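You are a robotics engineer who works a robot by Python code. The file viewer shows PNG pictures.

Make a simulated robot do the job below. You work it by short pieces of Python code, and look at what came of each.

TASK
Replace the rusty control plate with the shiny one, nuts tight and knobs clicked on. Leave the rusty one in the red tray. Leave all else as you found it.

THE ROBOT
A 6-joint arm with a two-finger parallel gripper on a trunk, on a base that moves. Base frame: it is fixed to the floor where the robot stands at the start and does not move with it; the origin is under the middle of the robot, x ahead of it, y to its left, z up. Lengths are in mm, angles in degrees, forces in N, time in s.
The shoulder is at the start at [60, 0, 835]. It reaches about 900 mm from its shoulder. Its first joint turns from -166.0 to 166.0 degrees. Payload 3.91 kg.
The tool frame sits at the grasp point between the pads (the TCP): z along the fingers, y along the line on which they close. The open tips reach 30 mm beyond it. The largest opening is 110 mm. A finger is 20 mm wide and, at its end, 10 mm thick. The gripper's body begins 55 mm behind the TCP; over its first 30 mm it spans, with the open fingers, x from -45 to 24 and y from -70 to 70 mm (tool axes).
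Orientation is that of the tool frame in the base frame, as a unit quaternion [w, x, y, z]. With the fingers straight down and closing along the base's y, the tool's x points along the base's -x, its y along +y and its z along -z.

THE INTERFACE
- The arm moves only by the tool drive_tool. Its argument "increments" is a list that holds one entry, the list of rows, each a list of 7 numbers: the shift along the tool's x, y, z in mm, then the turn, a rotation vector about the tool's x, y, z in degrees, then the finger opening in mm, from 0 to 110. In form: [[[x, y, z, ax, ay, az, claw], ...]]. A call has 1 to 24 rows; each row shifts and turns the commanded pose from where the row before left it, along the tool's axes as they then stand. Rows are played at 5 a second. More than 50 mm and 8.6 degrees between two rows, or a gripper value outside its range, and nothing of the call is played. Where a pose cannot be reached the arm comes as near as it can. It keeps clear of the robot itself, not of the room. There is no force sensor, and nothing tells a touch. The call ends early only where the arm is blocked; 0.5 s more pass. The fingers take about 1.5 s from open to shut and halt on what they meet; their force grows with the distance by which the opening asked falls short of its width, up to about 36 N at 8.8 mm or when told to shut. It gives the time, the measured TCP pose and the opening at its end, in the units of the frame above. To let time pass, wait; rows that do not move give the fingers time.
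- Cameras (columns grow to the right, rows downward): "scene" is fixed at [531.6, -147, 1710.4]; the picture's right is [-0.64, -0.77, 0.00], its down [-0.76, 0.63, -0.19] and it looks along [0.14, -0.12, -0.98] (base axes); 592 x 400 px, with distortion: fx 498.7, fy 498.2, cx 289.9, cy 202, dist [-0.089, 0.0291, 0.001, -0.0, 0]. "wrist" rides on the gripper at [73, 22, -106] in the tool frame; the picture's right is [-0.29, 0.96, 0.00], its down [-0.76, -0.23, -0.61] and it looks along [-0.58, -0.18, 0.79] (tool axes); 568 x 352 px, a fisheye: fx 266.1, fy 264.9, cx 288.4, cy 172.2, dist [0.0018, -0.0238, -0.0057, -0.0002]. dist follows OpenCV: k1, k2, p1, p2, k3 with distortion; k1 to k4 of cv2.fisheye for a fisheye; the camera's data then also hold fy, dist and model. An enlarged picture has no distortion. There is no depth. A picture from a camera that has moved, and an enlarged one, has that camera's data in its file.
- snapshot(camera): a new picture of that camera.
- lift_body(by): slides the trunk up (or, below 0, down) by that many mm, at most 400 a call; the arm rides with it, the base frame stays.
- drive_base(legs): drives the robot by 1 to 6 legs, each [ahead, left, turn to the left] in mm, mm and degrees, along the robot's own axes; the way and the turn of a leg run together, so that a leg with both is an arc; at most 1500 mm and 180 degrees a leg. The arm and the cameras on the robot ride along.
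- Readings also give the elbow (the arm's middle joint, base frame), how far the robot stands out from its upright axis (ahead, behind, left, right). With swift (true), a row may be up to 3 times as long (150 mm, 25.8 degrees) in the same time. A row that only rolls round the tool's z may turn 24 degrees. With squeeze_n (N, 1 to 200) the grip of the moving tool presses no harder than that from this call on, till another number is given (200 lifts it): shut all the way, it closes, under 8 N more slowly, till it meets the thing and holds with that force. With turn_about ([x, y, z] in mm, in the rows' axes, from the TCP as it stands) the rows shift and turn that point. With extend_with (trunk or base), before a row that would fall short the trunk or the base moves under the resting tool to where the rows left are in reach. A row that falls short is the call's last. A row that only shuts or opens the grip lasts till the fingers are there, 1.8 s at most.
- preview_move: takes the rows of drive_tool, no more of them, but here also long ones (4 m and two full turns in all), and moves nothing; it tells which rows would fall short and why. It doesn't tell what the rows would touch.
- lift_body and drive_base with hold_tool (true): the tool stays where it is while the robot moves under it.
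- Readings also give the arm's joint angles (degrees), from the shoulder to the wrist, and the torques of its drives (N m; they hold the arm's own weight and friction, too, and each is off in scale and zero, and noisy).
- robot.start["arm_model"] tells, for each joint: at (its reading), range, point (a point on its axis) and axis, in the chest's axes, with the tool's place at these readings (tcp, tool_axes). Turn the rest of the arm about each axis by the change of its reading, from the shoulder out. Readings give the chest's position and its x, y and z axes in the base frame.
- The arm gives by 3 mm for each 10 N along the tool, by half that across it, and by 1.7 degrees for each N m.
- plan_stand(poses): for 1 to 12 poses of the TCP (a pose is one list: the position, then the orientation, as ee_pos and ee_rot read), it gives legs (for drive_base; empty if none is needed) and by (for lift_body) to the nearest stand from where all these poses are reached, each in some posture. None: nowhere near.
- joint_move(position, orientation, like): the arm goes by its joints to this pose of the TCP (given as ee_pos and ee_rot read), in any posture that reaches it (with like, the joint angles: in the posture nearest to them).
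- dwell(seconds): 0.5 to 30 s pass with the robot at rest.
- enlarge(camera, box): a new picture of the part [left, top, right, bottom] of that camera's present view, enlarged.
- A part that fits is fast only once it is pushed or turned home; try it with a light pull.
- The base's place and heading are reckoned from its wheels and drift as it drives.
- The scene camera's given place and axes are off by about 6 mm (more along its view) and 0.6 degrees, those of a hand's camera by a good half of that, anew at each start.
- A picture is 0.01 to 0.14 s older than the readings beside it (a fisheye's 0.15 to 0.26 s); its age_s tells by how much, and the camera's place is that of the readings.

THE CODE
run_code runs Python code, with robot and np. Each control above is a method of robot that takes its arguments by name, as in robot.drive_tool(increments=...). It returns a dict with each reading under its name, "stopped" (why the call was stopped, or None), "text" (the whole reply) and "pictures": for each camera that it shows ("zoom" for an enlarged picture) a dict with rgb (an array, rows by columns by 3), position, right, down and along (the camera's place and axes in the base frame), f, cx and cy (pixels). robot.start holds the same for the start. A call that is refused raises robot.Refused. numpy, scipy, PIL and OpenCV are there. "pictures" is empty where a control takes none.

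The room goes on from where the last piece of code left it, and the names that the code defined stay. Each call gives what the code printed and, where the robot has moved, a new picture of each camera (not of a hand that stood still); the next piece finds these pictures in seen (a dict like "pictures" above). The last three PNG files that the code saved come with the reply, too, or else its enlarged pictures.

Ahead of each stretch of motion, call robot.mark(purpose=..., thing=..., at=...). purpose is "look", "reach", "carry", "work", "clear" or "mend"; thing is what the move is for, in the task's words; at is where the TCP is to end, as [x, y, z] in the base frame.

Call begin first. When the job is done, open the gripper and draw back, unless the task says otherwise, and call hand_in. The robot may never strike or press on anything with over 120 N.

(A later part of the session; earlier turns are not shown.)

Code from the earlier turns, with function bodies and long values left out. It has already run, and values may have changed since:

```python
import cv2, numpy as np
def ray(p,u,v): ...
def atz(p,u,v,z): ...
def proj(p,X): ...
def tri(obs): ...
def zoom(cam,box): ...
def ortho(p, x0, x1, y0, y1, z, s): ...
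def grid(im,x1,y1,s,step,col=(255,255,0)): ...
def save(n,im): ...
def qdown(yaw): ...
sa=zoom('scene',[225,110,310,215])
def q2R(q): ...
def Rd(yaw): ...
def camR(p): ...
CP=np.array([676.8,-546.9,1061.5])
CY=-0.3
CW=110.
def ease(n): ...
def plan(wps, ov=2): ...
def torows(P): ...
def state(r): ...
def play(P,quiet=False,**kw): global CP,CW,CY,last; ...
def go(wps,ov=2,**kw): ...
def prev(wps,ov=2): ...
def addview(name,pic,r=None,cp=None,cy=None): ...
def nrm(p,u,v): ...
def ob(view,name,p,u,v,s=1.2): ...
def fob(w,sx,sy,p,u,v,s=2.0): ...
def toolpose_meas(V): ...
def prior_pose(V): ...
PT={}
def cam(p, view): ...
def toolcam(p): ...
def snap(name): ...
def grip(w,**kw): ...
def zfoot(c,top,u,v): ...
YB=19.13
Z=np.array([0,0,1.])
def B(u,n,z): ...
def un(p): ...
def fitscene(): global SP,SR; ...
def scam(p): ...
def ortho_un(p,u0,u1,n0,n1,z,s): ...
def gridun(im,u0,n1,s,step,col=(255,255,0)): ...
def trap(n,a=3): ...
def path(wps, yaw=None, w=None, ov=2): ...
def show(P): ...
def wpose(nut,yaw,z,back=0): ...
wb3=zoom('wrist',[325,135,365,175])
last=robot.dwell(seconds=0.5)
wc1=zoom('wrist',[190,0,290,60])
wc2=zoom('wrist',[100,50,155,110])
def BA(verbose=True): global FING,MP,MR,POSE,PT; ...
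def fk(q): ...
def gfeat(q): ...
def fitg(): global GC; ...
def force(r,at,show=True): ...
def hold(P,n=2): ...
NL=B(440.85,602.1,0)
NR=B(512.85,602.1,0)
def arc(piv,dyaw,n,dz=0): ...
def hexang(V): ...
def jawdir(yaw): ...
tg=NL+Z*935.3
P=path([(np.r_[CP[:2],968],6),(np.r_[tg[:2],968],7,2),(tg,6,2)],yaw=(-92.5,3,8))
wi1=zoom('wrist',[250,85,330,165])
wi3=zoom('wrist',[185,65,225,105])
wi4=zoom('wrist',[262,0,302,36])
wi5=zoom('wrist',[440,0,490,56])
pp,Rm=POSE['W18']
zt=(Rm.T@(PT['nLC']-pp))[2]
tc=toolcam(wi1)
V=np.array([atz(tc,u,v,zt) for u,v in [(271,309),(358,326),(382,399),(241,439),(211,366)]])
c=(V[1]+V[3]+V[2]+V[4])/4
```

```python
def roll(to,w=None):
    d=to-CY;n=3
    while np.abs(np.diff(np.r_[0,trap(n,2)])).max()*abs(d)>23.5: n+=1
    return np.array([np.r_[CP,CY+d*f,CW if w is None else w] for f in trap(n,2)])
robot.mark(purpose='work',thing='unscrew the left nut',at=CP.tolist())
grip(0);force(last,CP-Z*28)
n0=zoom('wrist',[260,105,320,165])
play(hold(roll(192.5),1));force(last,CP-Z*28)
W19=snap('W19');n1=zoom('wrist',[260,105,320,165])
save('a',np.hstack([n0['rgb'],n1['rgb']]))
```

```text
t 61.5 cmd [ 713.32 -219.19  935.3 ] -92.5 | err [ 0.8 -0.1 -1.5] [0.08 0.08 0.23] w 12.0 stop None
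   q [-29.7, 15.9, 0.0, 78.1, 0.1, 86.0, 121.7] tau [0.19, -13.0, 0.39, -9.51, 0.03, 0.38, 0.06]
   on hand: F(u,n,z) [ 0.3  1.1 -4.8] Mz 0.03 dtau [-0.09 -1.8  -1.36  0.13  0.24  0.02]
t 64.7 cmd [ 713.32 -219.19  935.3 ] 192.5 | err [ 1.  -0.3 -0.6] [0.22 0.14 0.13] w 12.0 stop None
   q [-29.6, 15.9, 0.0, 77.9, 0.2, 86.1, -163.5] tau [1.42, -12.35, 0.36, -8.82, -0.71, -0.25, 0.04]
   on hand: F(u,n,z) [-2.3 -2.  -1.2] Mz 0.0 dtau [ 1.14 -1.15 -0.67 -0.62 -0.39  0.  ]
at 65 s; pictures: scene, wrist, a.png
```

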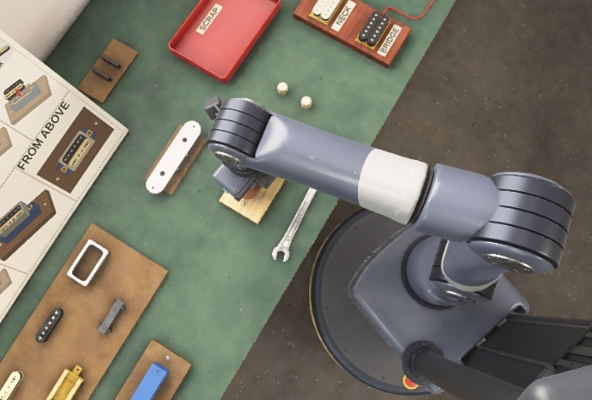

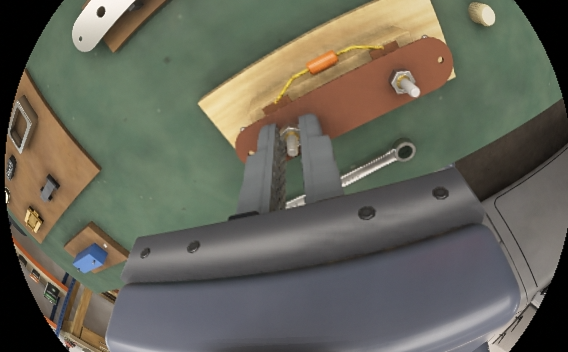

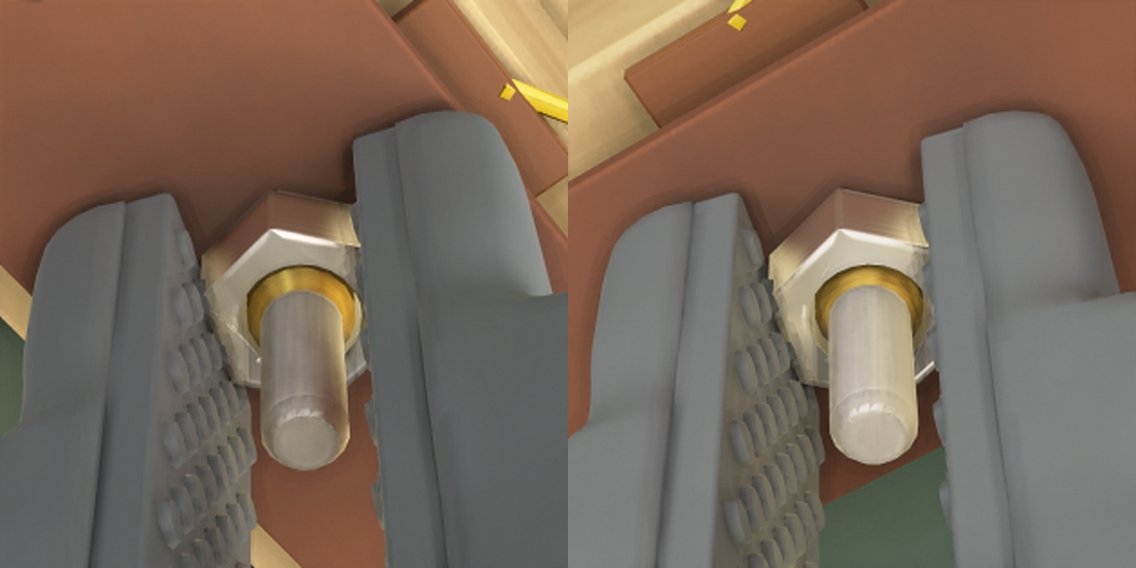

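```python
n1b=zoom('wrist',[375,55,455,115])
def rollz(to,dz):
    # first row: small turn with the shift, then pure rolls
    sg=np.sign(to-CY);a=np.r_[CP+[0,0,dz],CY+sg*8,CW];d=to-a[3];n=2
    def prof(n): v=np.ones(n);v[0]=0.75;v[-1]=0.45;return np.cumsum(v)/v.sum()
    while np.abs(np.diff(np.r_[0,prof(n)])).max()*abs(d)>23.6: n+=1
    return np.array([a]+[np.r_[a[:3],a[3]+d*f,CW] for f in prof(n)])
def nutzoom(): return zoom('wrist',[260,105,320,165])
def stroke(y0,y1,dz_open,dz_grip,wopen=21):
    grip(wopen,quiet=True)
    play(rollz(y0,dz_open),quiet=True)
    grip(0,quiet=True);print('grip w',last['width'],end='');force(last,CP-Z*28)
    play(hold(rollz(y1,dz_grip),1));w=force(last,CP-Z*28)
    return nutzoom(),w
n2,w=stroke(-107.5,192.5,0.0,1.5)
save('a',np.hstack([n0['rgb'],n1['rgb'],n2['rgb']]))
```

```text
grip w 12.2   on hand: F(u,n,z) [-1.5 -1.9 -0.1] Mz -0.01 dtau [ 1.08  0.77 -0.64 -0.39 -0.36 -0.02]
t 73.1 cmd [ 713.32 -219.19  936.8 ] 192.5 | err [ 0.5 -1.  -1.2] [-0.25  0.2   0.02] w 12.2 stop None
   q [-29.9, 16.1, 0.0, 77.6, -0.2, 86.7, -163.0] tau [-0.44, -11.21, 0.37, -9.6, 0.1, -0.43, 0.05]
   on hand: F(u,n,z) [ 1.4 -2.3 -1.8] Mz 0.01 dtau [-0.72  0.05 -1.45  0.2  -0.58  0.01]
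at 73 s; pictures: scene, wrist, a.png
```

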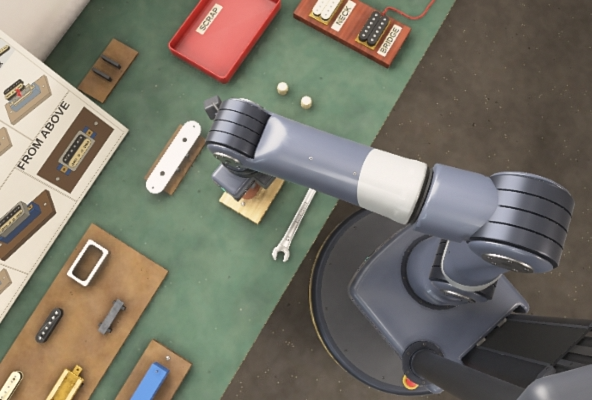

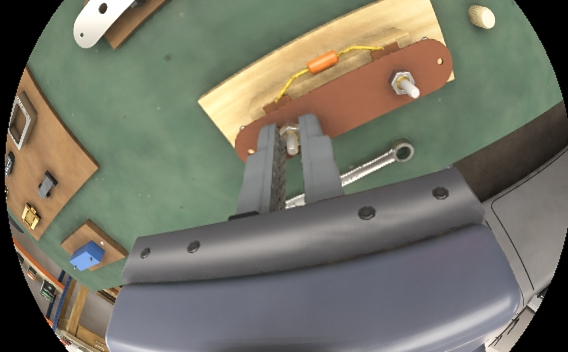

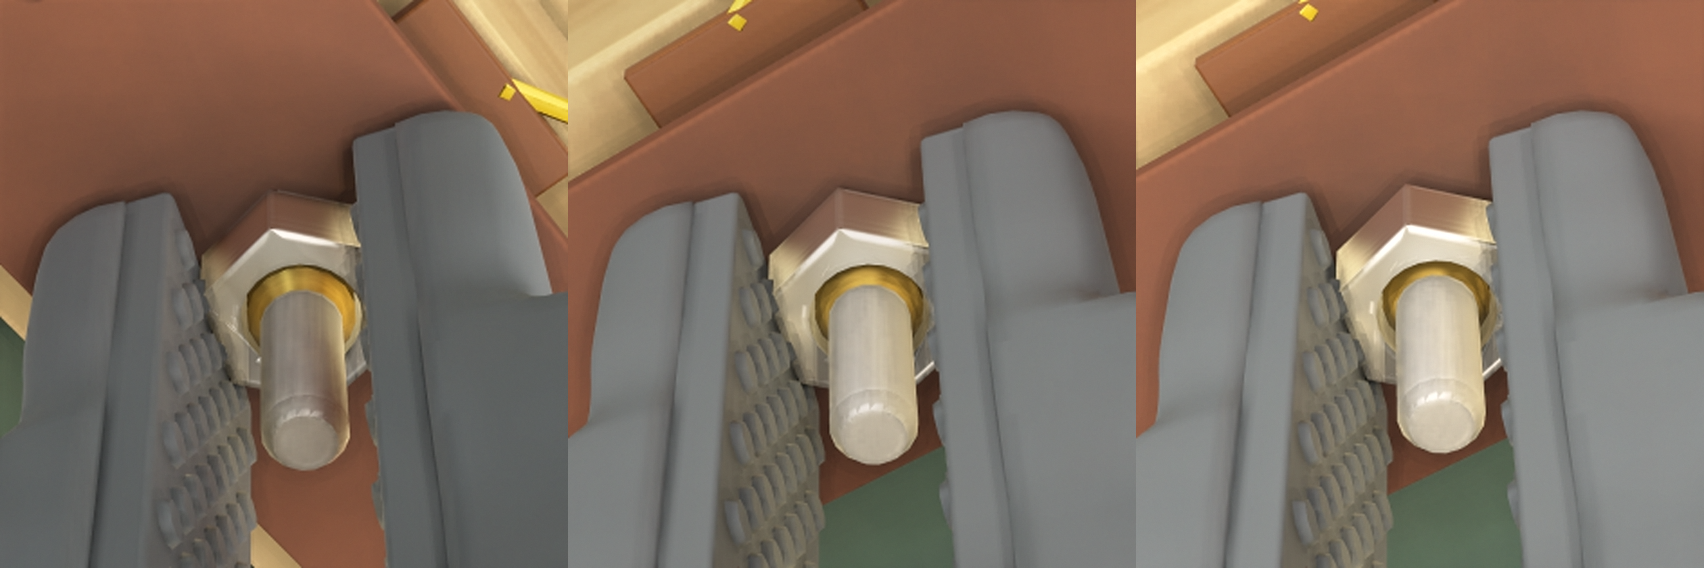

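```python
def rise(p,apex,edge):
    tc=toolcam(p)
    # apex of the nut's top (7.5 mm from axis) and far edge of the shaft top, both on the axis line x=0
    o,d=ray(tc,*apex);zn=(o+d*(7.4-o[0])/d[0])[2]
    o,d=ray(tc,*edge);zs=(o+d*(-2.7-o[0])/d[0])[2]
    return round(zn,2),round(zs,2),round(zn-zs,2)
print(rise(n0,(274,229),(305,470)),rise(n1,(842-568,229),(873-568,464)),rise(n2,(1409-1136,226),(1441-1136,452)))
play(hold(path([(CP+[0,0,2.5],2)]),1));force(last,CP-Z*28)
n3=nutzoom()
save('a',np.hstack([n2['rgb'],n3['rgb']]))
```

```text
(np.float64(24.43), np.float64(9.06), np.float64(15.37)) (np.float64(24.43), np.float64(9.77), np.float64(14.66)) (np.float64(24.91), np.float64(11.21), np.float64(13.7))
t 73.7 cmd [ 713.32 -219.19  939.3 ] 192.5 | err [ 0.5 -1.  -3.7] [-0.23 -0.02  0.24] w 12.2 stop None
   q [-29.8, 15.9, 0.0, 77.7, -0.1, 86.5, -163.3] tau [-0.33, -13.02, 0.31, -11.26, 0.08, -0.34, 0.07]
   on hand: F(u,n,z) [ 1.3 -2.  -6.9] Mz 0.03 dtau [-0.61 -1.81 -3.11  0.18 -0.49  0.03]
at 74 s; pictures: scene, wrist, a.png
```

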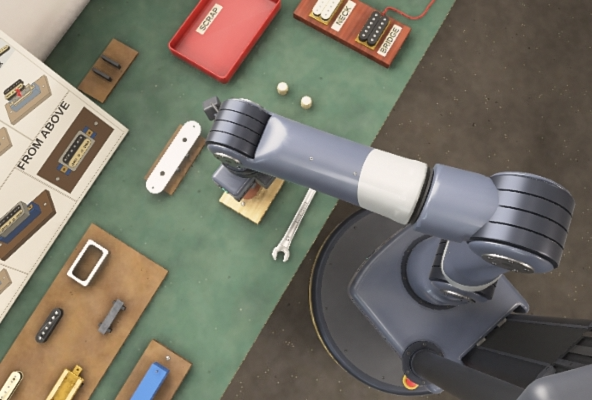

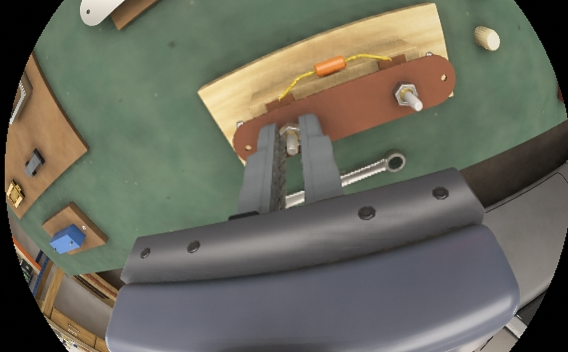

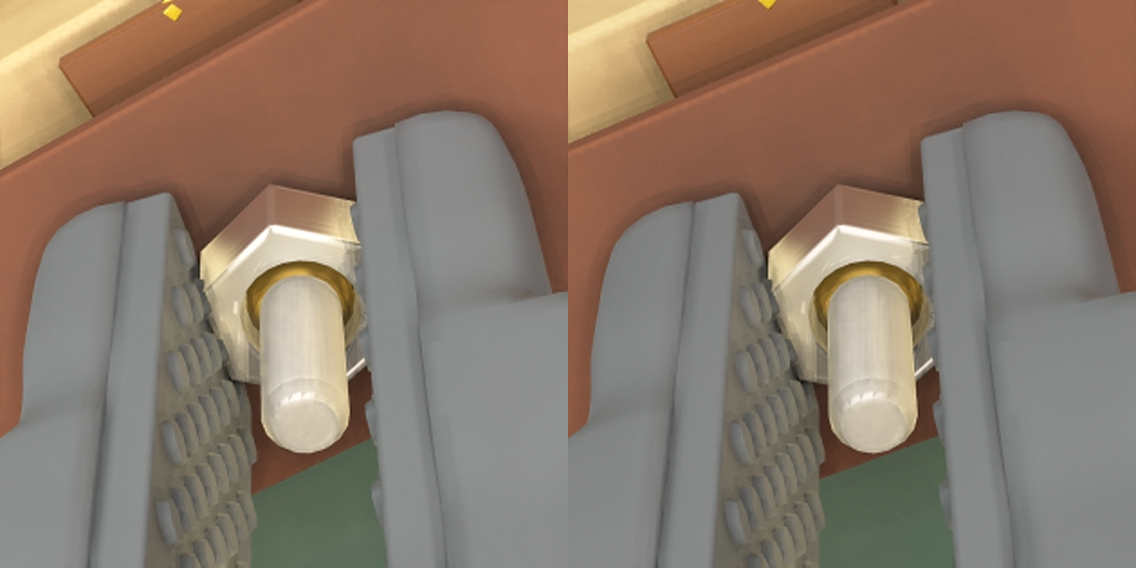

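```python
ims=[]
turn=593
for k in range(3):
    neutral=935.3+turn/360.
    nz,w=stroke(-107.5,192.5,neutral-CP[2],3.0);turn+=300
    ims.append(nz['rgb']);ez=last['ee_pos'][2]-CP[2]
    print('turn',turn,'ez',round(ez,1))
    if w[2]>-2.5 and ez>-2.0: break
save('a',np.hstack(ims))
```

```text
grip w 11.9   on hand: F(u,n,z) [-0.8 -2.5  0.7] Mz -0.04 dtau [ 0.54 -0.05 -0.34 -0.29 -0.57 -0.04]
t 81.6 cmd [ 713.32 -219.19  939.95] 192.5 | err [-0.2 -0.7 -0.5] [-0.14  0.22 -0.1 ] w 11.8 stop None
   q [-29.7, 16.0, 0.0, 77.3, 0.1, 86.9, -163.1] tau [0.89, -12.55, 0.29, -10.65, -0.59, -0.63, 0.03]
   on hand: F(u,n,z) [-1.4 -3.7 -4.5] Mz -0.01 dtau [ 0.61 -1.31 -2.49 -0.49 -0.78 -0.01]
turn 893 ez -0.5
grip w 12.0   on hand: F(u,n,z) [-2.5 -4.1 -0.1] Mz -0.01 dtau [ 1.54  0.98 -1.18 -0.73 -0.81 -0.01]
t 89.5 cmd [ 713.32 -219.19  940.78] 192.5 | err [-0.4 -1.1  0. ] [-0.23 -0.02  0.13] w 11.9 stop None
   q [-29.9, 15.8, 0.0, 77.1, -0.2, 87.1, -163.1] tau [-0.23, -11.43, 0.3, -8.23, -0.2, -0.11, 0.03]
   on hand: F(u,n,z) [-0.  -1.   0.4] Mz -0.02 dtau [-0.51 -0.23 -0.06 -0.1  -0.25 -0.01]
turn 1193 ez 0.0
at 89 s; pictures: scene, wrist, a.png
```

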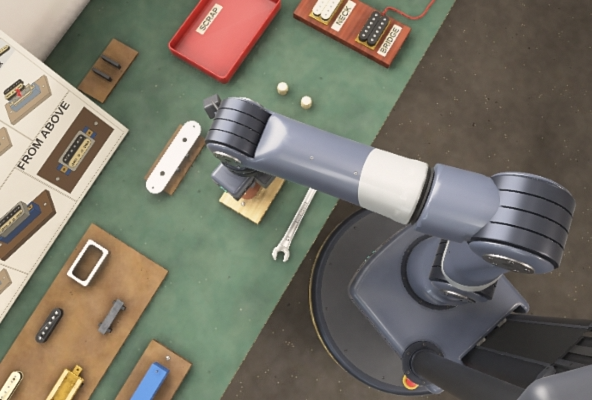

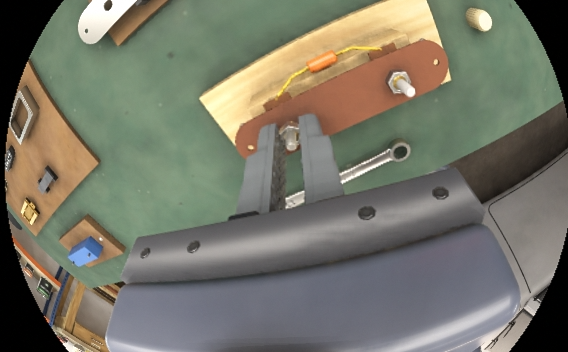

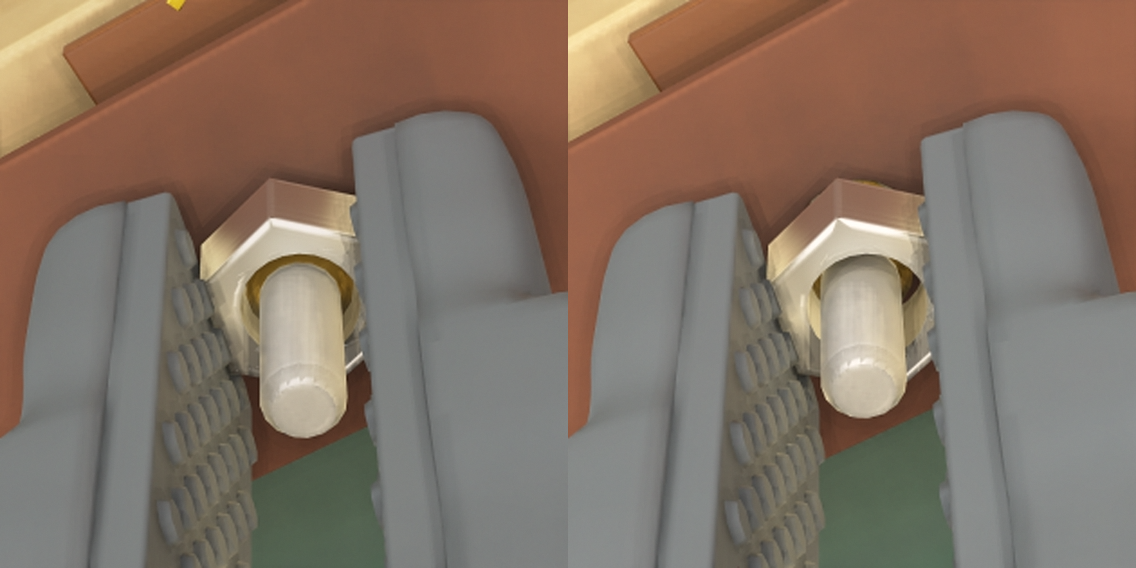

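```python
NLS=B(338,602,880.6)
P=path([(np.r_[CP[:2],972],5),(np.r_[NLS[:2],966],8,1),(NLS+[0,0,6],7,2),(NLS,3,1)],yaw=(72.5,1,16));show(P)
robot.mark(purpose='carry',thing='left nut',at=NLS.tolist())
play(hold(P,1));force(last,CP-Z*28)
W20=snap('W20');n4=nutzoom()
```

```text
[[440.9 602.1 943.9 192.5   0. ]
 [440.9 602.1 951.7 189.6   0. ]
 [440.9 602.1 961.1 183.9   0. ]
 [440.9 602.1 968.9 175.4   0. ]
 [436.7 602.1 971.8 166.8   0. ]
 [425.3 602.1 971.1 158.2   0. ]
 [408.7 602.1 970.1 149.6   0. ]
 [389.4 602.1 969.  141.1   0. ]
 [370.1 602.  967.9 132.5   0. ]
 [353.6 602.  966.9 123.9   0. ]
 [342.2 602.  962.1 115.4   0. ]
 [338.  602.  950.7 106.8   0. ]
 [338.  602.  934.9  98.2   0. ]
 [338.  602.  917.7  89.6   0. ]
 [338.  602.  901.9  81.1   0. ]
 [338.  602.  890.8  75.4   0. ]
 [338.  602.  885.1  72.5   0. ]
 [338.  602.  882.1  72.5   0. ]
 [338.  602.  880.6  72.5   0. ]]
t 93.6 cmd [ 679.52 -122.05  880.6 ] 72.5 | err [-1.1 -0.5  0.3] [-0.25 -0.04  0.09] w 11.9 stop None
   q [-43.2, 22.4, 0.0, 79.0, -0.2, 78.7, -29.7] tau [-0.6, -12.44, 0.35, -6.88, -0.04, 0.09, 0.09]
   on hand: F(u,n,z) [0.5 0.1 2.7] Mz 0.04 dtau [-0.88  0.47  1.    0.06 -0.06  0.05]
at 94 s; pictures: scene, wrist, 196_zoom.png
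```

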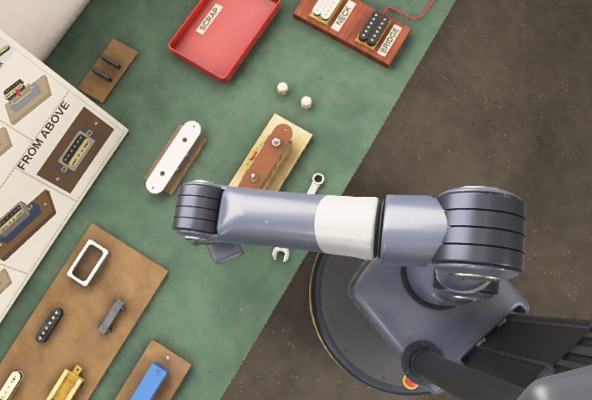

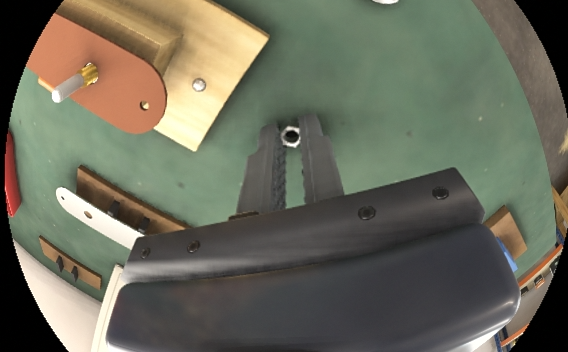

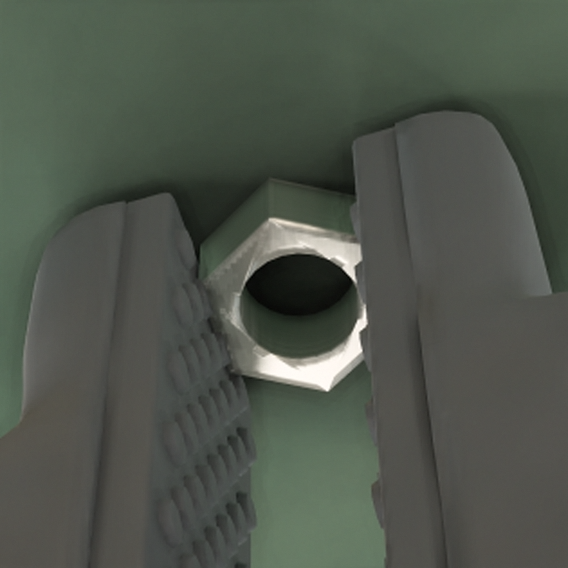

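```python
wj1=zoom('wrist',[48,52,108,112]);wj2=zoom('wrist',[125,20,285,160])
NL_PLACED=(CP.copy(),CY)
robot.mark(purpose='clear',thing='left nut',at=(CP+[0,0,40]).tolist())
grip(24,quiet=True)
tg=NR+Z*935.3
P=path([(np.r_[CP[:2],970],7),(np.r_[tg[:2],968],13,2),(tg,6,1)],yaw=(-91.1,1,22));show(P)
robot.mark(purpose='reach',thing='right nut',at=tg.tolist())
play(hold(P,1));force(last,CP-Z*30)
W21=snap('W21');wk1=zoom('wrist',[250,85,330,165])
save('a',np.hstack([wj1['rgb'],wj2['rgb'],wk1['rgb']]))
```

```text
[[338.  602.  885.3  72.5  24. ]
 [338.  602.  897.9  69.8  24. ]
 [338.  602.  915.6  64.3  24. ]
 [338.  602.  935.   56.1  24. ]
 [338.  602.  952.7  48.   24. ]
 [340.7 602.  965.3  39.8  24. ]
 [348.6 602.  969.9  31.6  24. ]
 [360.8 602.  969.7  23.4  24. ]
 [376.6 602.  969.6  15.2  24. ]
 [395.1 602.  969.3   7.1  24. ]
 [415.1 602.  969.1  -1.1  24. ]
 [435.7 602.1 968.9  -9.3  24. ]
 [455.8 602.1 968.7 -17.5  24. ]
 [474.2 602.1 968.4 -25.7  24. ]
 [490.  602.1 968.3 -33.8  24. ]
 [502.3 602.1 968.1 -42.   24. ]
 [510.1 602.1 968.  -50.2  24. ]
 [512.9 602.1 965.7 -58.4  24. ]
 [512.9 602.1 959.7 -66.6  24. ]
 [512.9 602.1 951.6 -74.7  24. ]
 [512.9 602.1 943.6 -82.9  24. ]
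 [512.9 602.1 937.6 -88.4  24. ]
 [512.9 602.1 935.3 -91.1  24. ]]
t 99.2 cmd [ 736.92 -287.21  935.3 ] -91.1 | err [0.8 0.3 0.6] [-0.32  0.17 -0.03] w 24.1 stop None
   q [-19.5, 15.0, 0.0, 78.9, -0.2, 86.3, 110.4] tau [0.04, -10.24, 0.54, -8.43, -0.15, 0.2, 0.06]
   on hand: F(u,n,z) [-0.1  0.1 -0.4] Mz 0.02 dtau [-0.24  0.67 -0.28 -0.05  0.05  0.02]
at 99 s; pictures: scene, wrist, a.png
```

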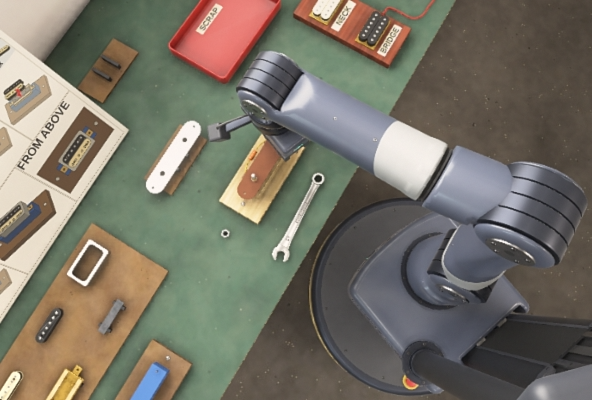

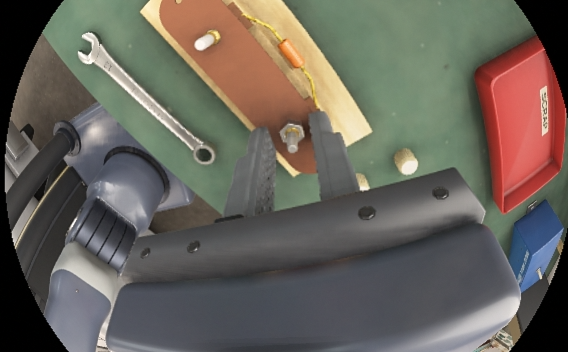

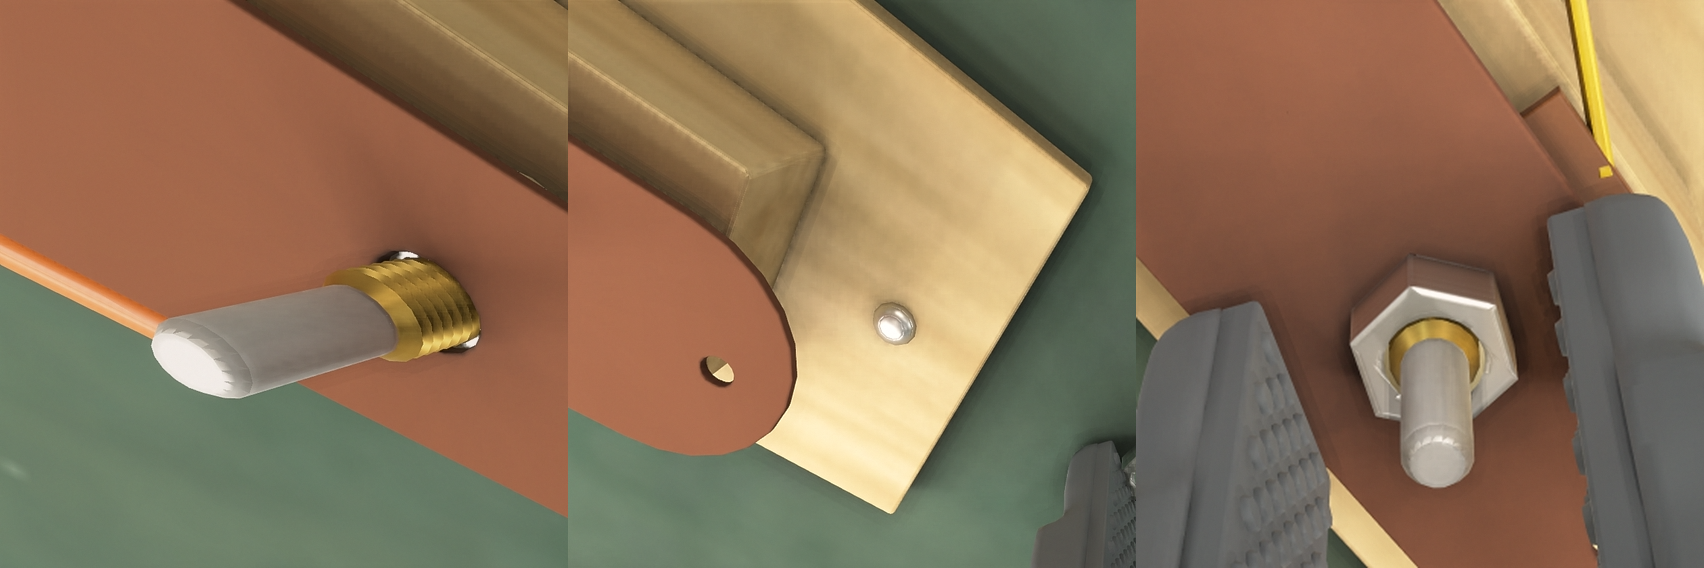

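```python
last=robot.dwell(seconds=0.5);state(last)
W21=snap('W21');wk2=zoom('wrist',[250,85,330,165]);wk3=zoom('wrist',[185,20,230,62]);wk4=zoom('wrist',[345,105,425,180])
save('a',np.vstack([np.hstack([wk1['rgb'],wk2['rgb']]),np.hstack([wk3['rgb'],wk4['rgb']])]))
```

```text
t 99.7 cmd [ 736.92 -287.21  935.3 ] -91.1 | err [0.7 0.3 0.7] [-0.24  0.25  0.13] w 24.1 stop None
   q [-19.5, 15.0, 0.0, 78.9, -0.2, 86.3, 110.3] tau [0.19, -10.88, 0.49, -8.23, -0.14, 0.12, 0.0]
at 100 s; pictures: scene, wrist, a.png
```

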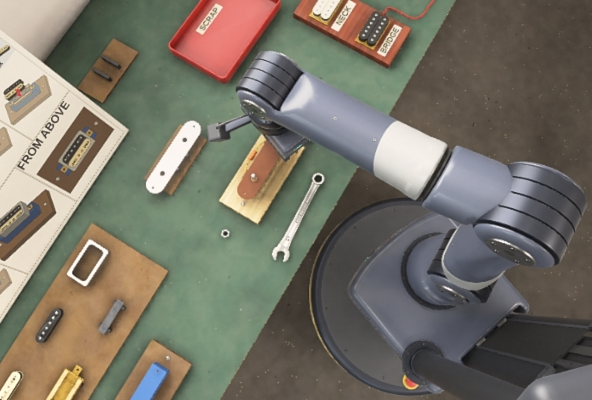

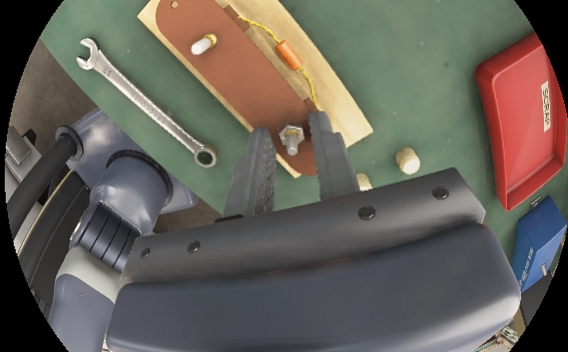

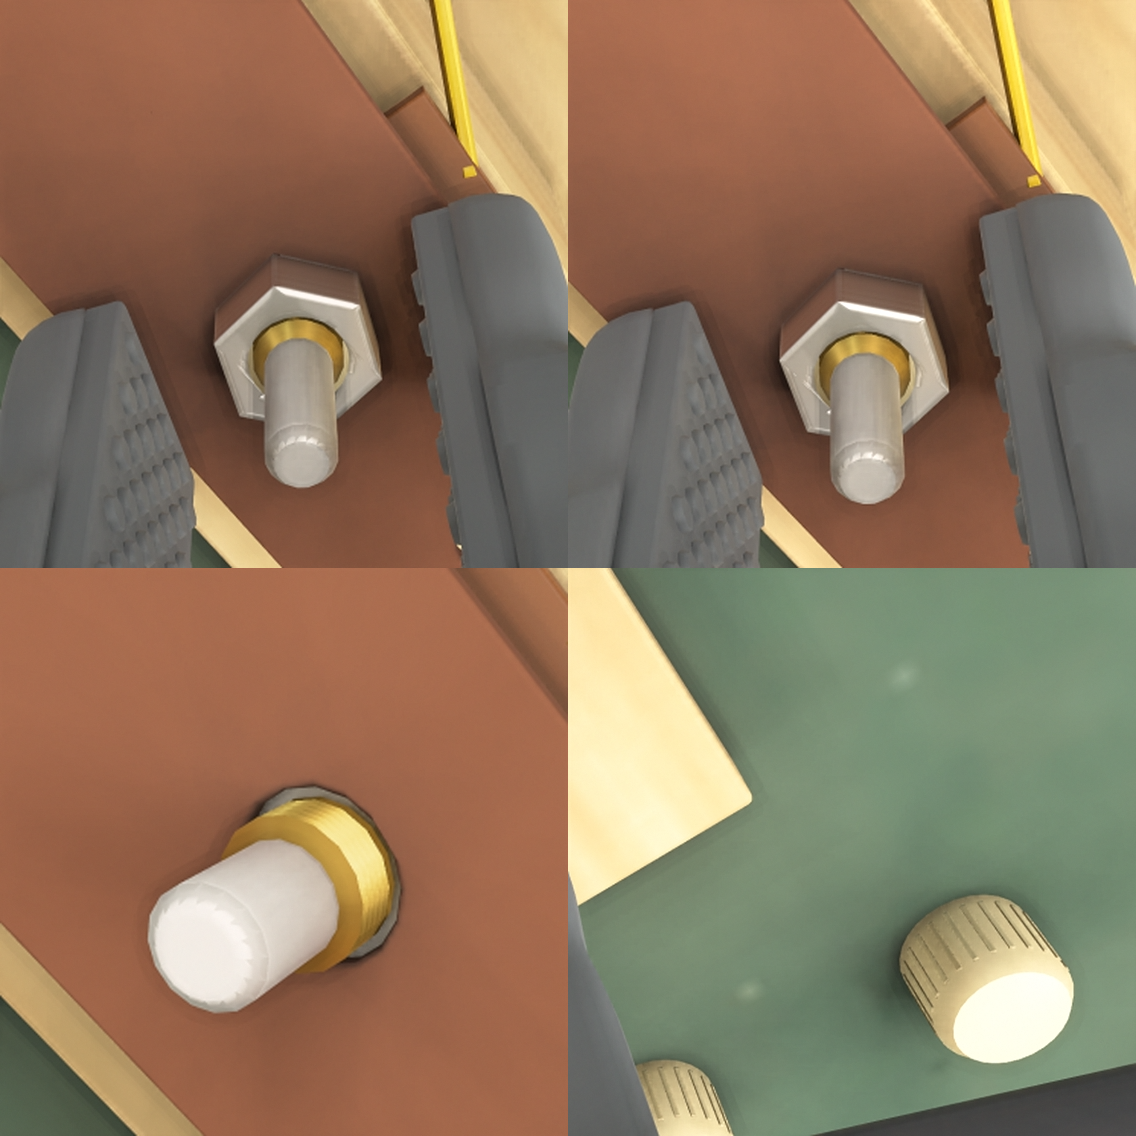

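```python
for a in [('W21','shaftL',wk3,198,948-568,3),('W21','jigFR',wk4,753-568,798-568,2),('W21','kRplaced',wk4,1013-568,1018-568),('W21','shaftR',wk2,867-568,480,3)]: ob(*a)
s=BA(False);pp,Rm=POSE['W21'];print(pp-CP,pp,PT['holeL'],un(PT['shaftR']),un(PT['shaftL']))
zt=(Rm.T@(PT['nRC']-pp))[2];print('nut top z',zt)
tc=toolcam(wk2)
V=np.array([atz(tc,u-568,v,zt) for u,v in [(838,300),(925,318),(950,391),(805,430),(779,357)]]);print((V[1]+V[3])/2,(V[2]+V[4])/2,np.linalg.norm(V[1]-V[3]),np.linalg.norm(V[2]-V[4]))
c=(V[1]+V[3]+V[2]+V[4])/4;print(np.degrees(np.arctan2(V[:,1]-c[1],V[:,0]-c[0])))
print('shaft top',Rm.T@(PT['shaftR']-pp))
```

```text
mount [  74.817   19.914 -108.803] [0.294 0.207 0.649] rot [-0.348 -0.094  0.295] fing [-0.353  0.893  0.099] cost 69.8 203
 big: []
[0.206 0.051 0.508] [ 737.124 -287.162  935.808] [ 703.359 -190.851  902.986] [512.871 602.072 925.703] [440.596 602.027 925.739]
nut top z 26.430023152235925
[ 0.146 -0.162 26.43 ] [ 0.213 -0.018 26.43 ] 15.040484463094954 15.168208854761872
[  -0.456   60.163  119.633 -119.731  -59.384]
shaft top [-0.038 -0.197 10.105]
at 100 s; pictures: none, as the robot has not moved
```

```python
robot.mark(purpose='work',thing='unscrew the right nut',at=(CP+[0,0,5]).tolist())
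grip(0,quiet=True);print(last['width'])
play(rollz(187,0.5));force(last,CP-Z*28)
def stroke(y0,y1,dz_open,dz_grip,wopen=21):
    grip(wopen,quiet=True)
    play(rollz(y0,dz_open),quiet=True)
    grip(0,quiet=True);print('grip w',last['width'],end='');force(last,CP-Z*28)
    assert 11<last['width']<13.3
    play(rollz(y1,dz_grip));w=force(last,CP-Z*28)
    return w
stroke(-113,187,0,0.8);stroke(-113,187,0,0.8);w=stroke(-113,187,0,3.0)
last=robot.dwell(seconds=0.5)
n5=nutzoom()
```

```text
12.2
t 103.4 cmd [ 736.92 -287.21  935.8 ] 187.0 | err [0.4 0.4 0.6] [0.09 0.46 0.11] w 12.1 stop None
   q [-19.4, 15.1, 0.0, 78.7, 0.2, 86.6, -168.1] tau [0.79, -10.91, 0.4, -9.57, -0.54, -0.44, 0.02]
   on hand: F(u,n,z) [-1.8 -2.6 -1.7] Mz -0.02 dtau [ 0.51  0.03 -1.42 -0.45 -0.59 -0.02]
grip w 12.2   on hand: F(u,n,z) [-2.7 -1.1  1.2] Mz 0.02 dtau [ 0.99  0.67  0.04 -0.65 -0.26  0.02]
t 111.2 cmd [ 736.92 -287.21  936.6 ] 187.0 | err [-0.1  0.2  1.3] [0.1  0.24 0.34] w 12.1 stop None
   q [-19.4, 15.0, 0.0, 78.6, 0.2, 86.6, -168.3] tau [1.2, -10.04, 0.44, -7.94, -0.87, 0.06, 0.05]
   on hand: F(u,n,z) [-3.2 -0.4  1.2] Mz 0.0 dtau [ 0.92  0.88  0.21 -0.78 -0.09  0.01]
grip w 12.2   on hand: F(u,n,z) [-0.5 -0.4 -1. ] Mz -0.05 dtau [ 0.48  0.35 -0.61 -0.08 -0.07 -0.06]
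t 119.1 cmd [ 736.92 -287.21  937.4 ] 187.0 | err [-0.2  0.7 -0.2] [-0.14  0.45 -0.  ] w 12.2 stop None
   q [-19.5, 15.0, 0.0, 78.5, 0.1, 86.8, -167.9] tau [0.64, -10.83, 0.35, -9.61, -0.58, -0.48, 0.05]
   on hand: F(u,n,z) [-1.9 -2.8 -1.7] Mz 0.0 dtau [ 0.36  0.09 -1.46 -0.48 -0.63  0.01]
grip w 12.1   on hand: F(u,n,z) [-0.9 -0.9  0.1] Mz -0.01 dtau [ 0.23  0.5  -0.29 -0.21 -0.19 -0.01]
t 127.2 cmd [ 736.92 -287.21  940.4 ] 187.0 | err [ 0.9 -0.3  0.2] [-0.01  0.23  0.34] w 12.0 stop None
   q [-19.4, 15.0, 0.0, 78.1, 0.0, 87.1, -168.2] tau [1.07, -10.53, 0.39, -8.75, -0.23, -0.18, 0.02]
   on hand: F(u,n,z) [-0.8 -1.4 -0.3] Mz -0.01 dtau [ 0.79  0.4  -0.59 -0.13 -0.33 -0.02]
at 128 s; pictures: scene, wrist, 226_zoom.png
```

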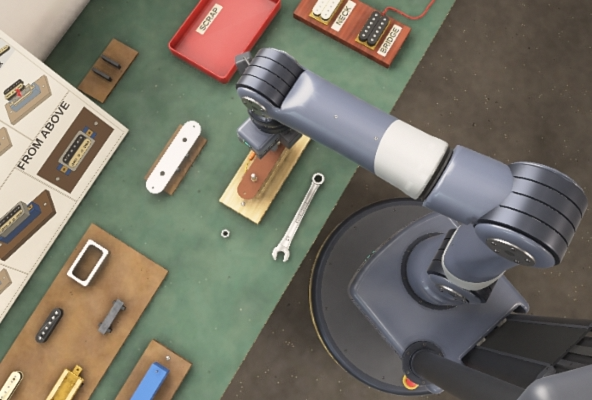

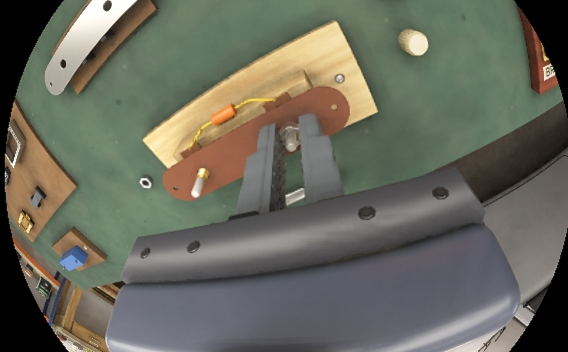

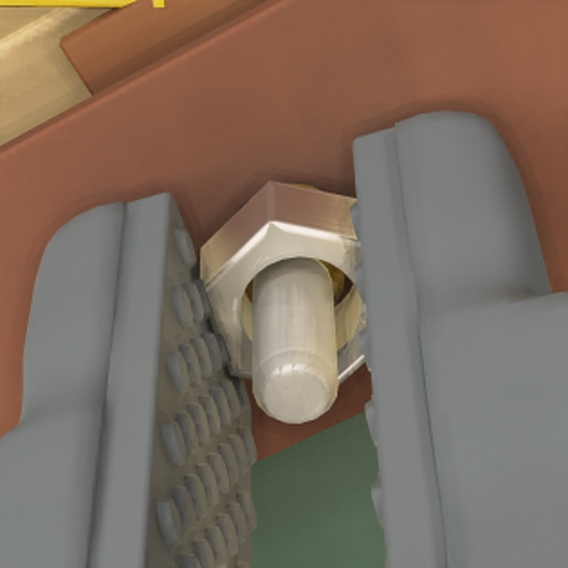

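```python
W22=snap('W22')
wl1=zoom('wrist',[180,85,285,160]);wl2=zoom('wrist',[205,95,245,135]);wl3=zoom('wrist',[128,160,218,205]);wl4=zoom('wrist',[310,10,390,125])
save('a',np.vstack([np.hstack([wl1['rgb'],wl2['rgb']]),np.hstack([wl3['rgb'],wl4['rgb']])]))
```

```text
at 128 s; pictures: a.png
```

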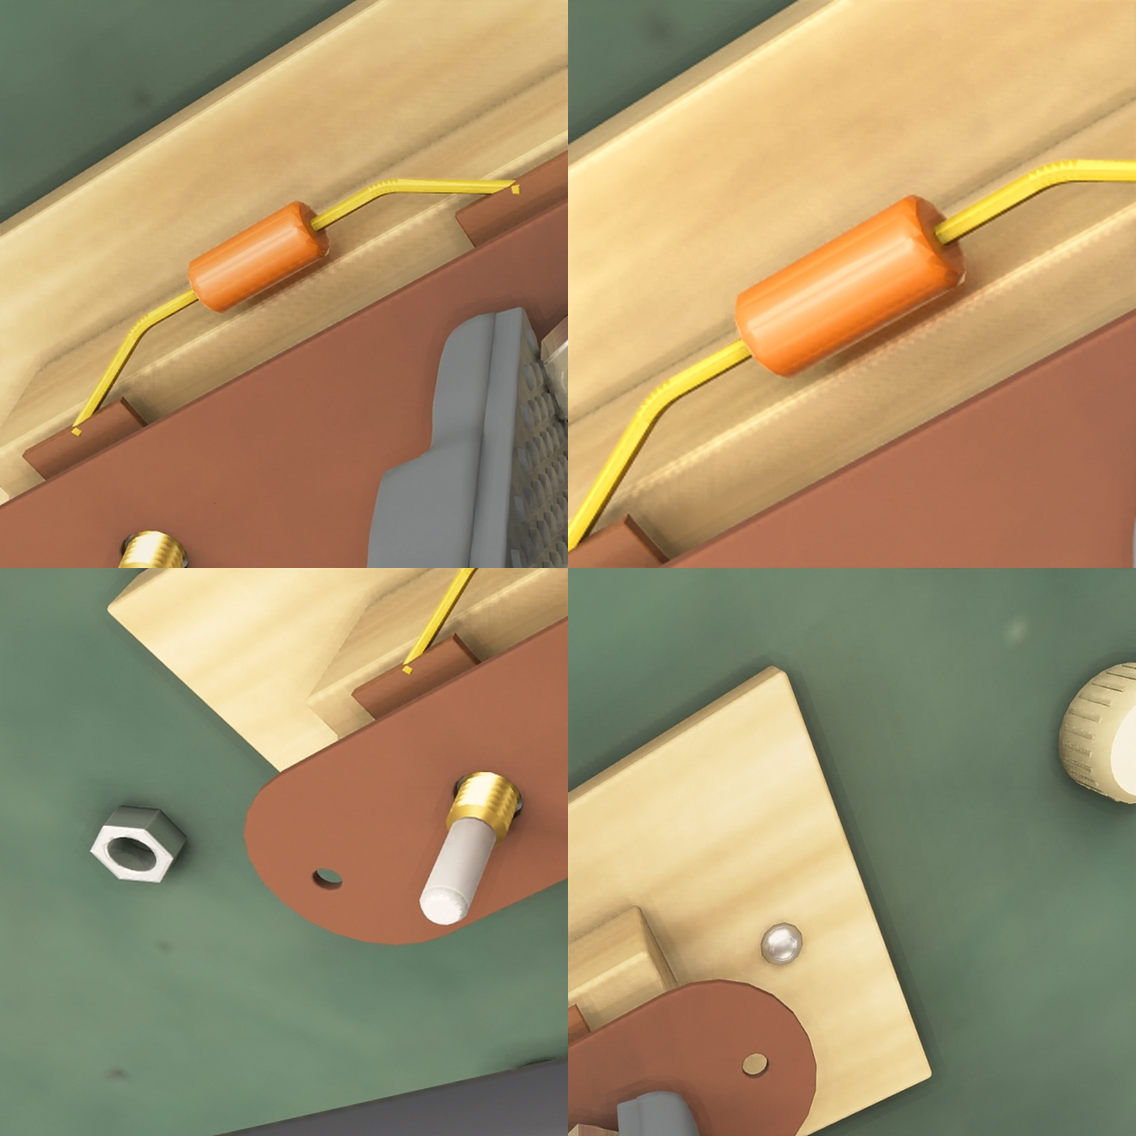

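```python
for a in [('W22','jigFL',wl3,106,609-568,2),('W22','shaftL',wl3,443,909-568,3),('W22','jigFR',wl4,784-568,673-568,2),('W22','jigNR',wl4,933-568,1076-568,2)]: ob(*a)
s=BA(False)
c22=cam(wl1,'W22');c12=cam(wc1,'W12')
print('cap centre',[ (un(x[0]),x[1]) for x in [tri([(c22,259,257),(c12,720-568,477),(scam(sa),239,172)])]])
print('lug dot L',[ (un(x[0]),x[1]) for x in [tri([(c22,77,431),(c12,911-568,226)])]])
zp=PT['holeR'][2]
print('plate edge',un(atz(c22,0,512,zp)),un(atz(c22,568,213,zp)))
print('holes',un(atz(cam(wl3,'W22'),328,879-568,zp)),un(atz(cam(wl4,'W22'),755-568,1065-568,zp)))
print('nutL on mat',un(atz(cam(wl3,'W22'),132,853-568,855.3)))
c=cam(wc2,'W12');print('near edge',un(atz(c,700-568,715-568,zp)),un(atz(c,800-568,610-568,zp)))
c=cam(wb3,'W11');print('shiny edges',un(atz(c,746-568,190,PT['shR'][2])),un(atz(c,816-568,454,PT['shR'][2])),un(PT['shR']),un(PT['shL']),un(PT['shr']),un(PT['shl']))
print(POSE['W22'][0],CP,zp)
```

```text
mount [  74.832   19.923 -108.879] [0.285 0.196 0.625] rot [-0.351 -0.086  0.298] fing [-0.35   0.901  0.101] cost 71.2 211
 big: []
cap centre [(array([476.796, 628.066, 891.473]), [0.29, 0.25, 0.23])]
lug dot L [(array([441.431, 621.337, 897.018]), [0.21, 0.21])]
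plate edge [427.188 618.756 903.062] [517.248 618.075 903.062]
holes [410.746 602.095 903.062] [542.419 602.532 903.062]
nutL on mat [338.591 602.251 855.3  ]
near edge [522.727 585.13  903.062] [507.555 585.347 903.062]
shiny edges [447.392 735.096 871.291] [456.063 768.49  871.291] [442.453 751.725 871.291] [370.683 751.302 871.304] [472.353 751.691 871.298] [340.784 751.158 871.304]
[ 737.531 -287.43   940.807] [ 736.918 -287.213  940.4  ] 903.0615870347435
at 128 s; pictures: none, as the robot has not moved
```

```python
NRS=B(618,550,880.6)
P=path([(np.r_[CP[:2],970],5),(np.r_[NRS[:2],962],8,1),(NRS+[0,0,6],7,3),(NRS,3,1)],yaw=(150,2,13))
robot.mark(purpose='carry',thing='right nut',at=NRS.tolist())
play(hold(P,1));force(last,CP-Z*28)
n6=nutzoom()
```

```text
t 131.5 cmd [ 722.15 -403.63  880.6 ] 150.0 | err [ 0.1 -0.6  2. ] [-0.08  0.14 -0.02] w 12.0 stop None
   q [-2.6, 11.5, 0.0, 92.5, -0.2, 76.1, -147.8] tau [0.45, -8.91, 0.39, -7.73, -0.14, 0.07, 0.03]
   on hand: F(u,n,z) [-0.3 -0.3  0.6] Mz -0.01 dtau [ 0.17  0.41  0.03 -0.04 -0.08 -0.01]
at 132 s; pictures: scene, wrist, 234_zoom.png
```

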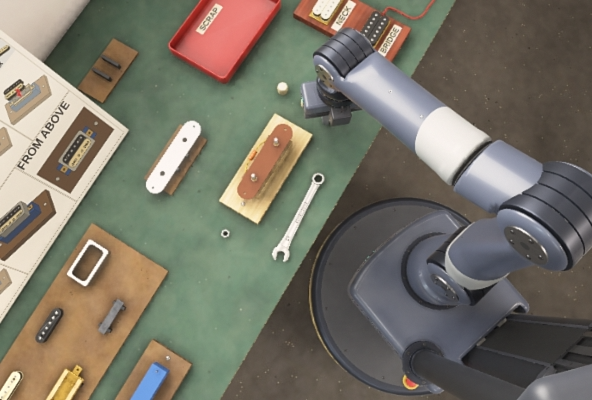

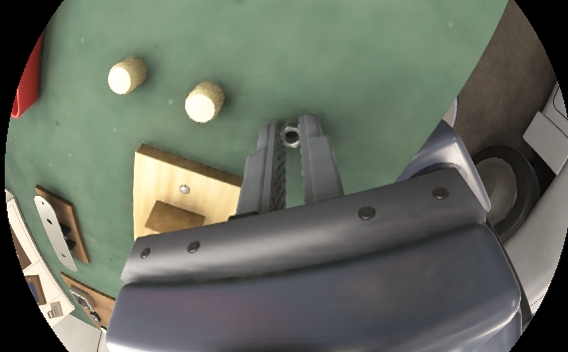

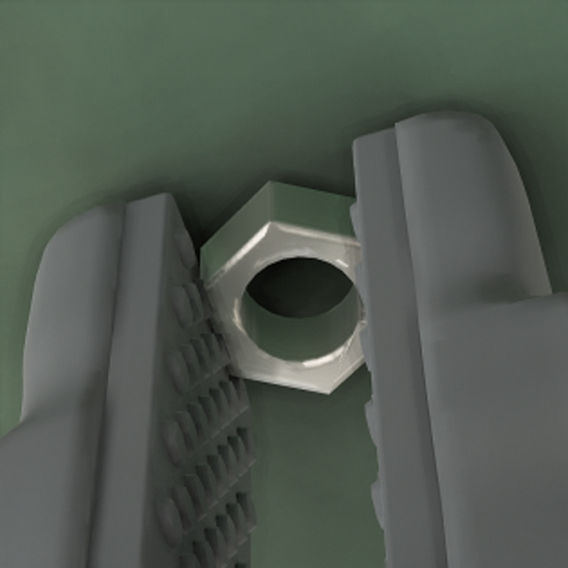

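```python
NR_PLACED=(CP.copy(),CY)
robot.mark(purpose='clear',thing='right nut',at=(CP+[0,0,40]).tolist())
grip(24,quiet=True)
PY=YB+90
PG=B(476.7,602.1,929.3)
P=path([(np.r_[CP[:2],968],6),(np.r_[PG[:2],968],9,2),(PG,6,1)],yaw=(PY,3,9),w=(46,4,8))
robot.mark(purpose='reach',thing='rusty control plate',at=PG.tolist())
play(P);last=robot.dwell(seconds=0.5);state(last);force(last,CP-Z*30)
W23=snap('W23');wm1=zoom('wrist',[215,20,365,200]);wm2=zoom('wrist',[240,45,300,105]);wm3=zoom('wrist',[280,155,330,205])
```

```text
t 136.0 cmd [ 725.07 -253.06  929.3 ] 109.13 | err [2.  1.1 1.2] [-0.23 -0.12  0.25] w 46.6 stop None
   q [-24.7, 15.4, 0.0, 79.4, -0.2, 85.2, -84.8] tau [0.39, -10.66, 0.41, -8.08, -0.18, 0.08, 0.05]
t 136.5 cmd [ 725.07 -253.06  929.3 ] 109.13 | err [2.  1.1 1.3] [-0.23 -0.12  0.25] w 46.6 stop None
   q [-24.7, 15.4, 0.0, 79.4, -0.2, 85.2, -84.8] tau [0.22, -10.96, 0.37, -8.1, -0.14, 0.12, 0.04]
   on hand: F(u,n,z) [-0.1 -0.1  0.2] Mz 0.0 dtau [-0.06  0.05  0.02 -0.04 -0.02  0.  ]
at 137 s; pictures: scene, wrist, 240_zoom.png, 241_zoom.png, 242_zoom.png
```

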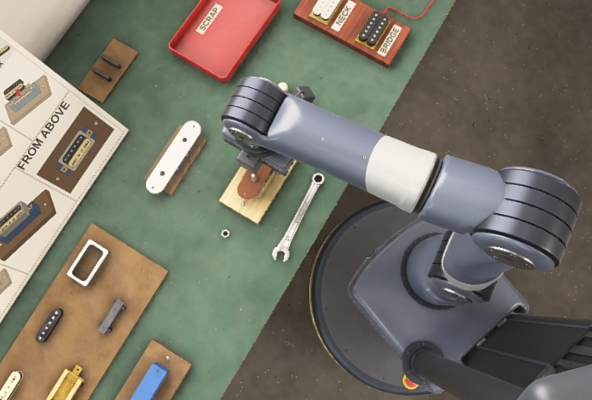

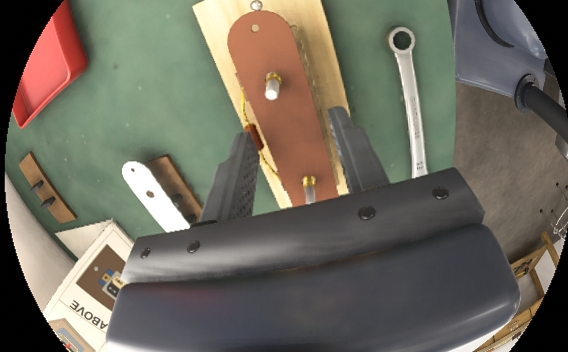

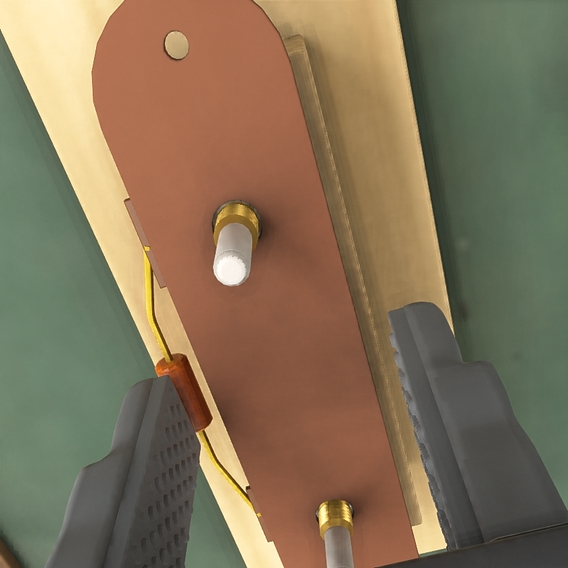

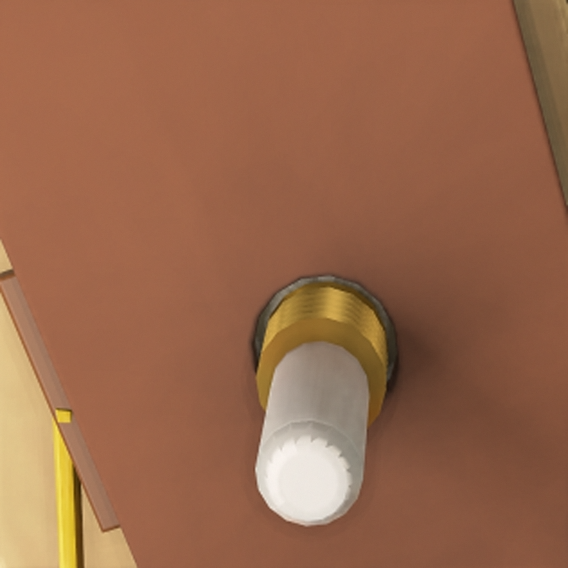

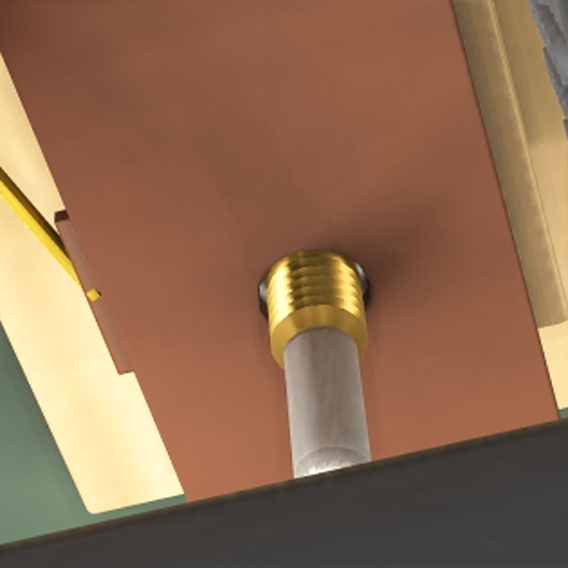

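```python
wm4=zoom('wrist',[118,155,168,205]);st=zoom('scene',[160,0,290,90])
for a in [('W23','shaftR',wm2,307,482,3),('W23','jigFL',wm3,89,514,2)]: ob(*a)
save('a',wm4['rgb']);fitscene()
save('b',gridun(ortho_un(scam(st),540,820,720,960,872,3),540,960,3,20,(255,255,0)))
```

```text
[-10.096   5.81    9.499   0.004  -0.215  -0.021] [[1.3, -1.2], [0.4, 1.7], [-0.6, -0.7], [-1.3, 0.0], [-0.1, 0.2], [0.1, 0.1], [0.0, 0.2], [0.5, 0.2], [-0.0, 1.1], [-0.8, -1.1], [0.4, 0.6], [0.2, -0.7]]
at 137 s; pictures: a.png, b.png
```

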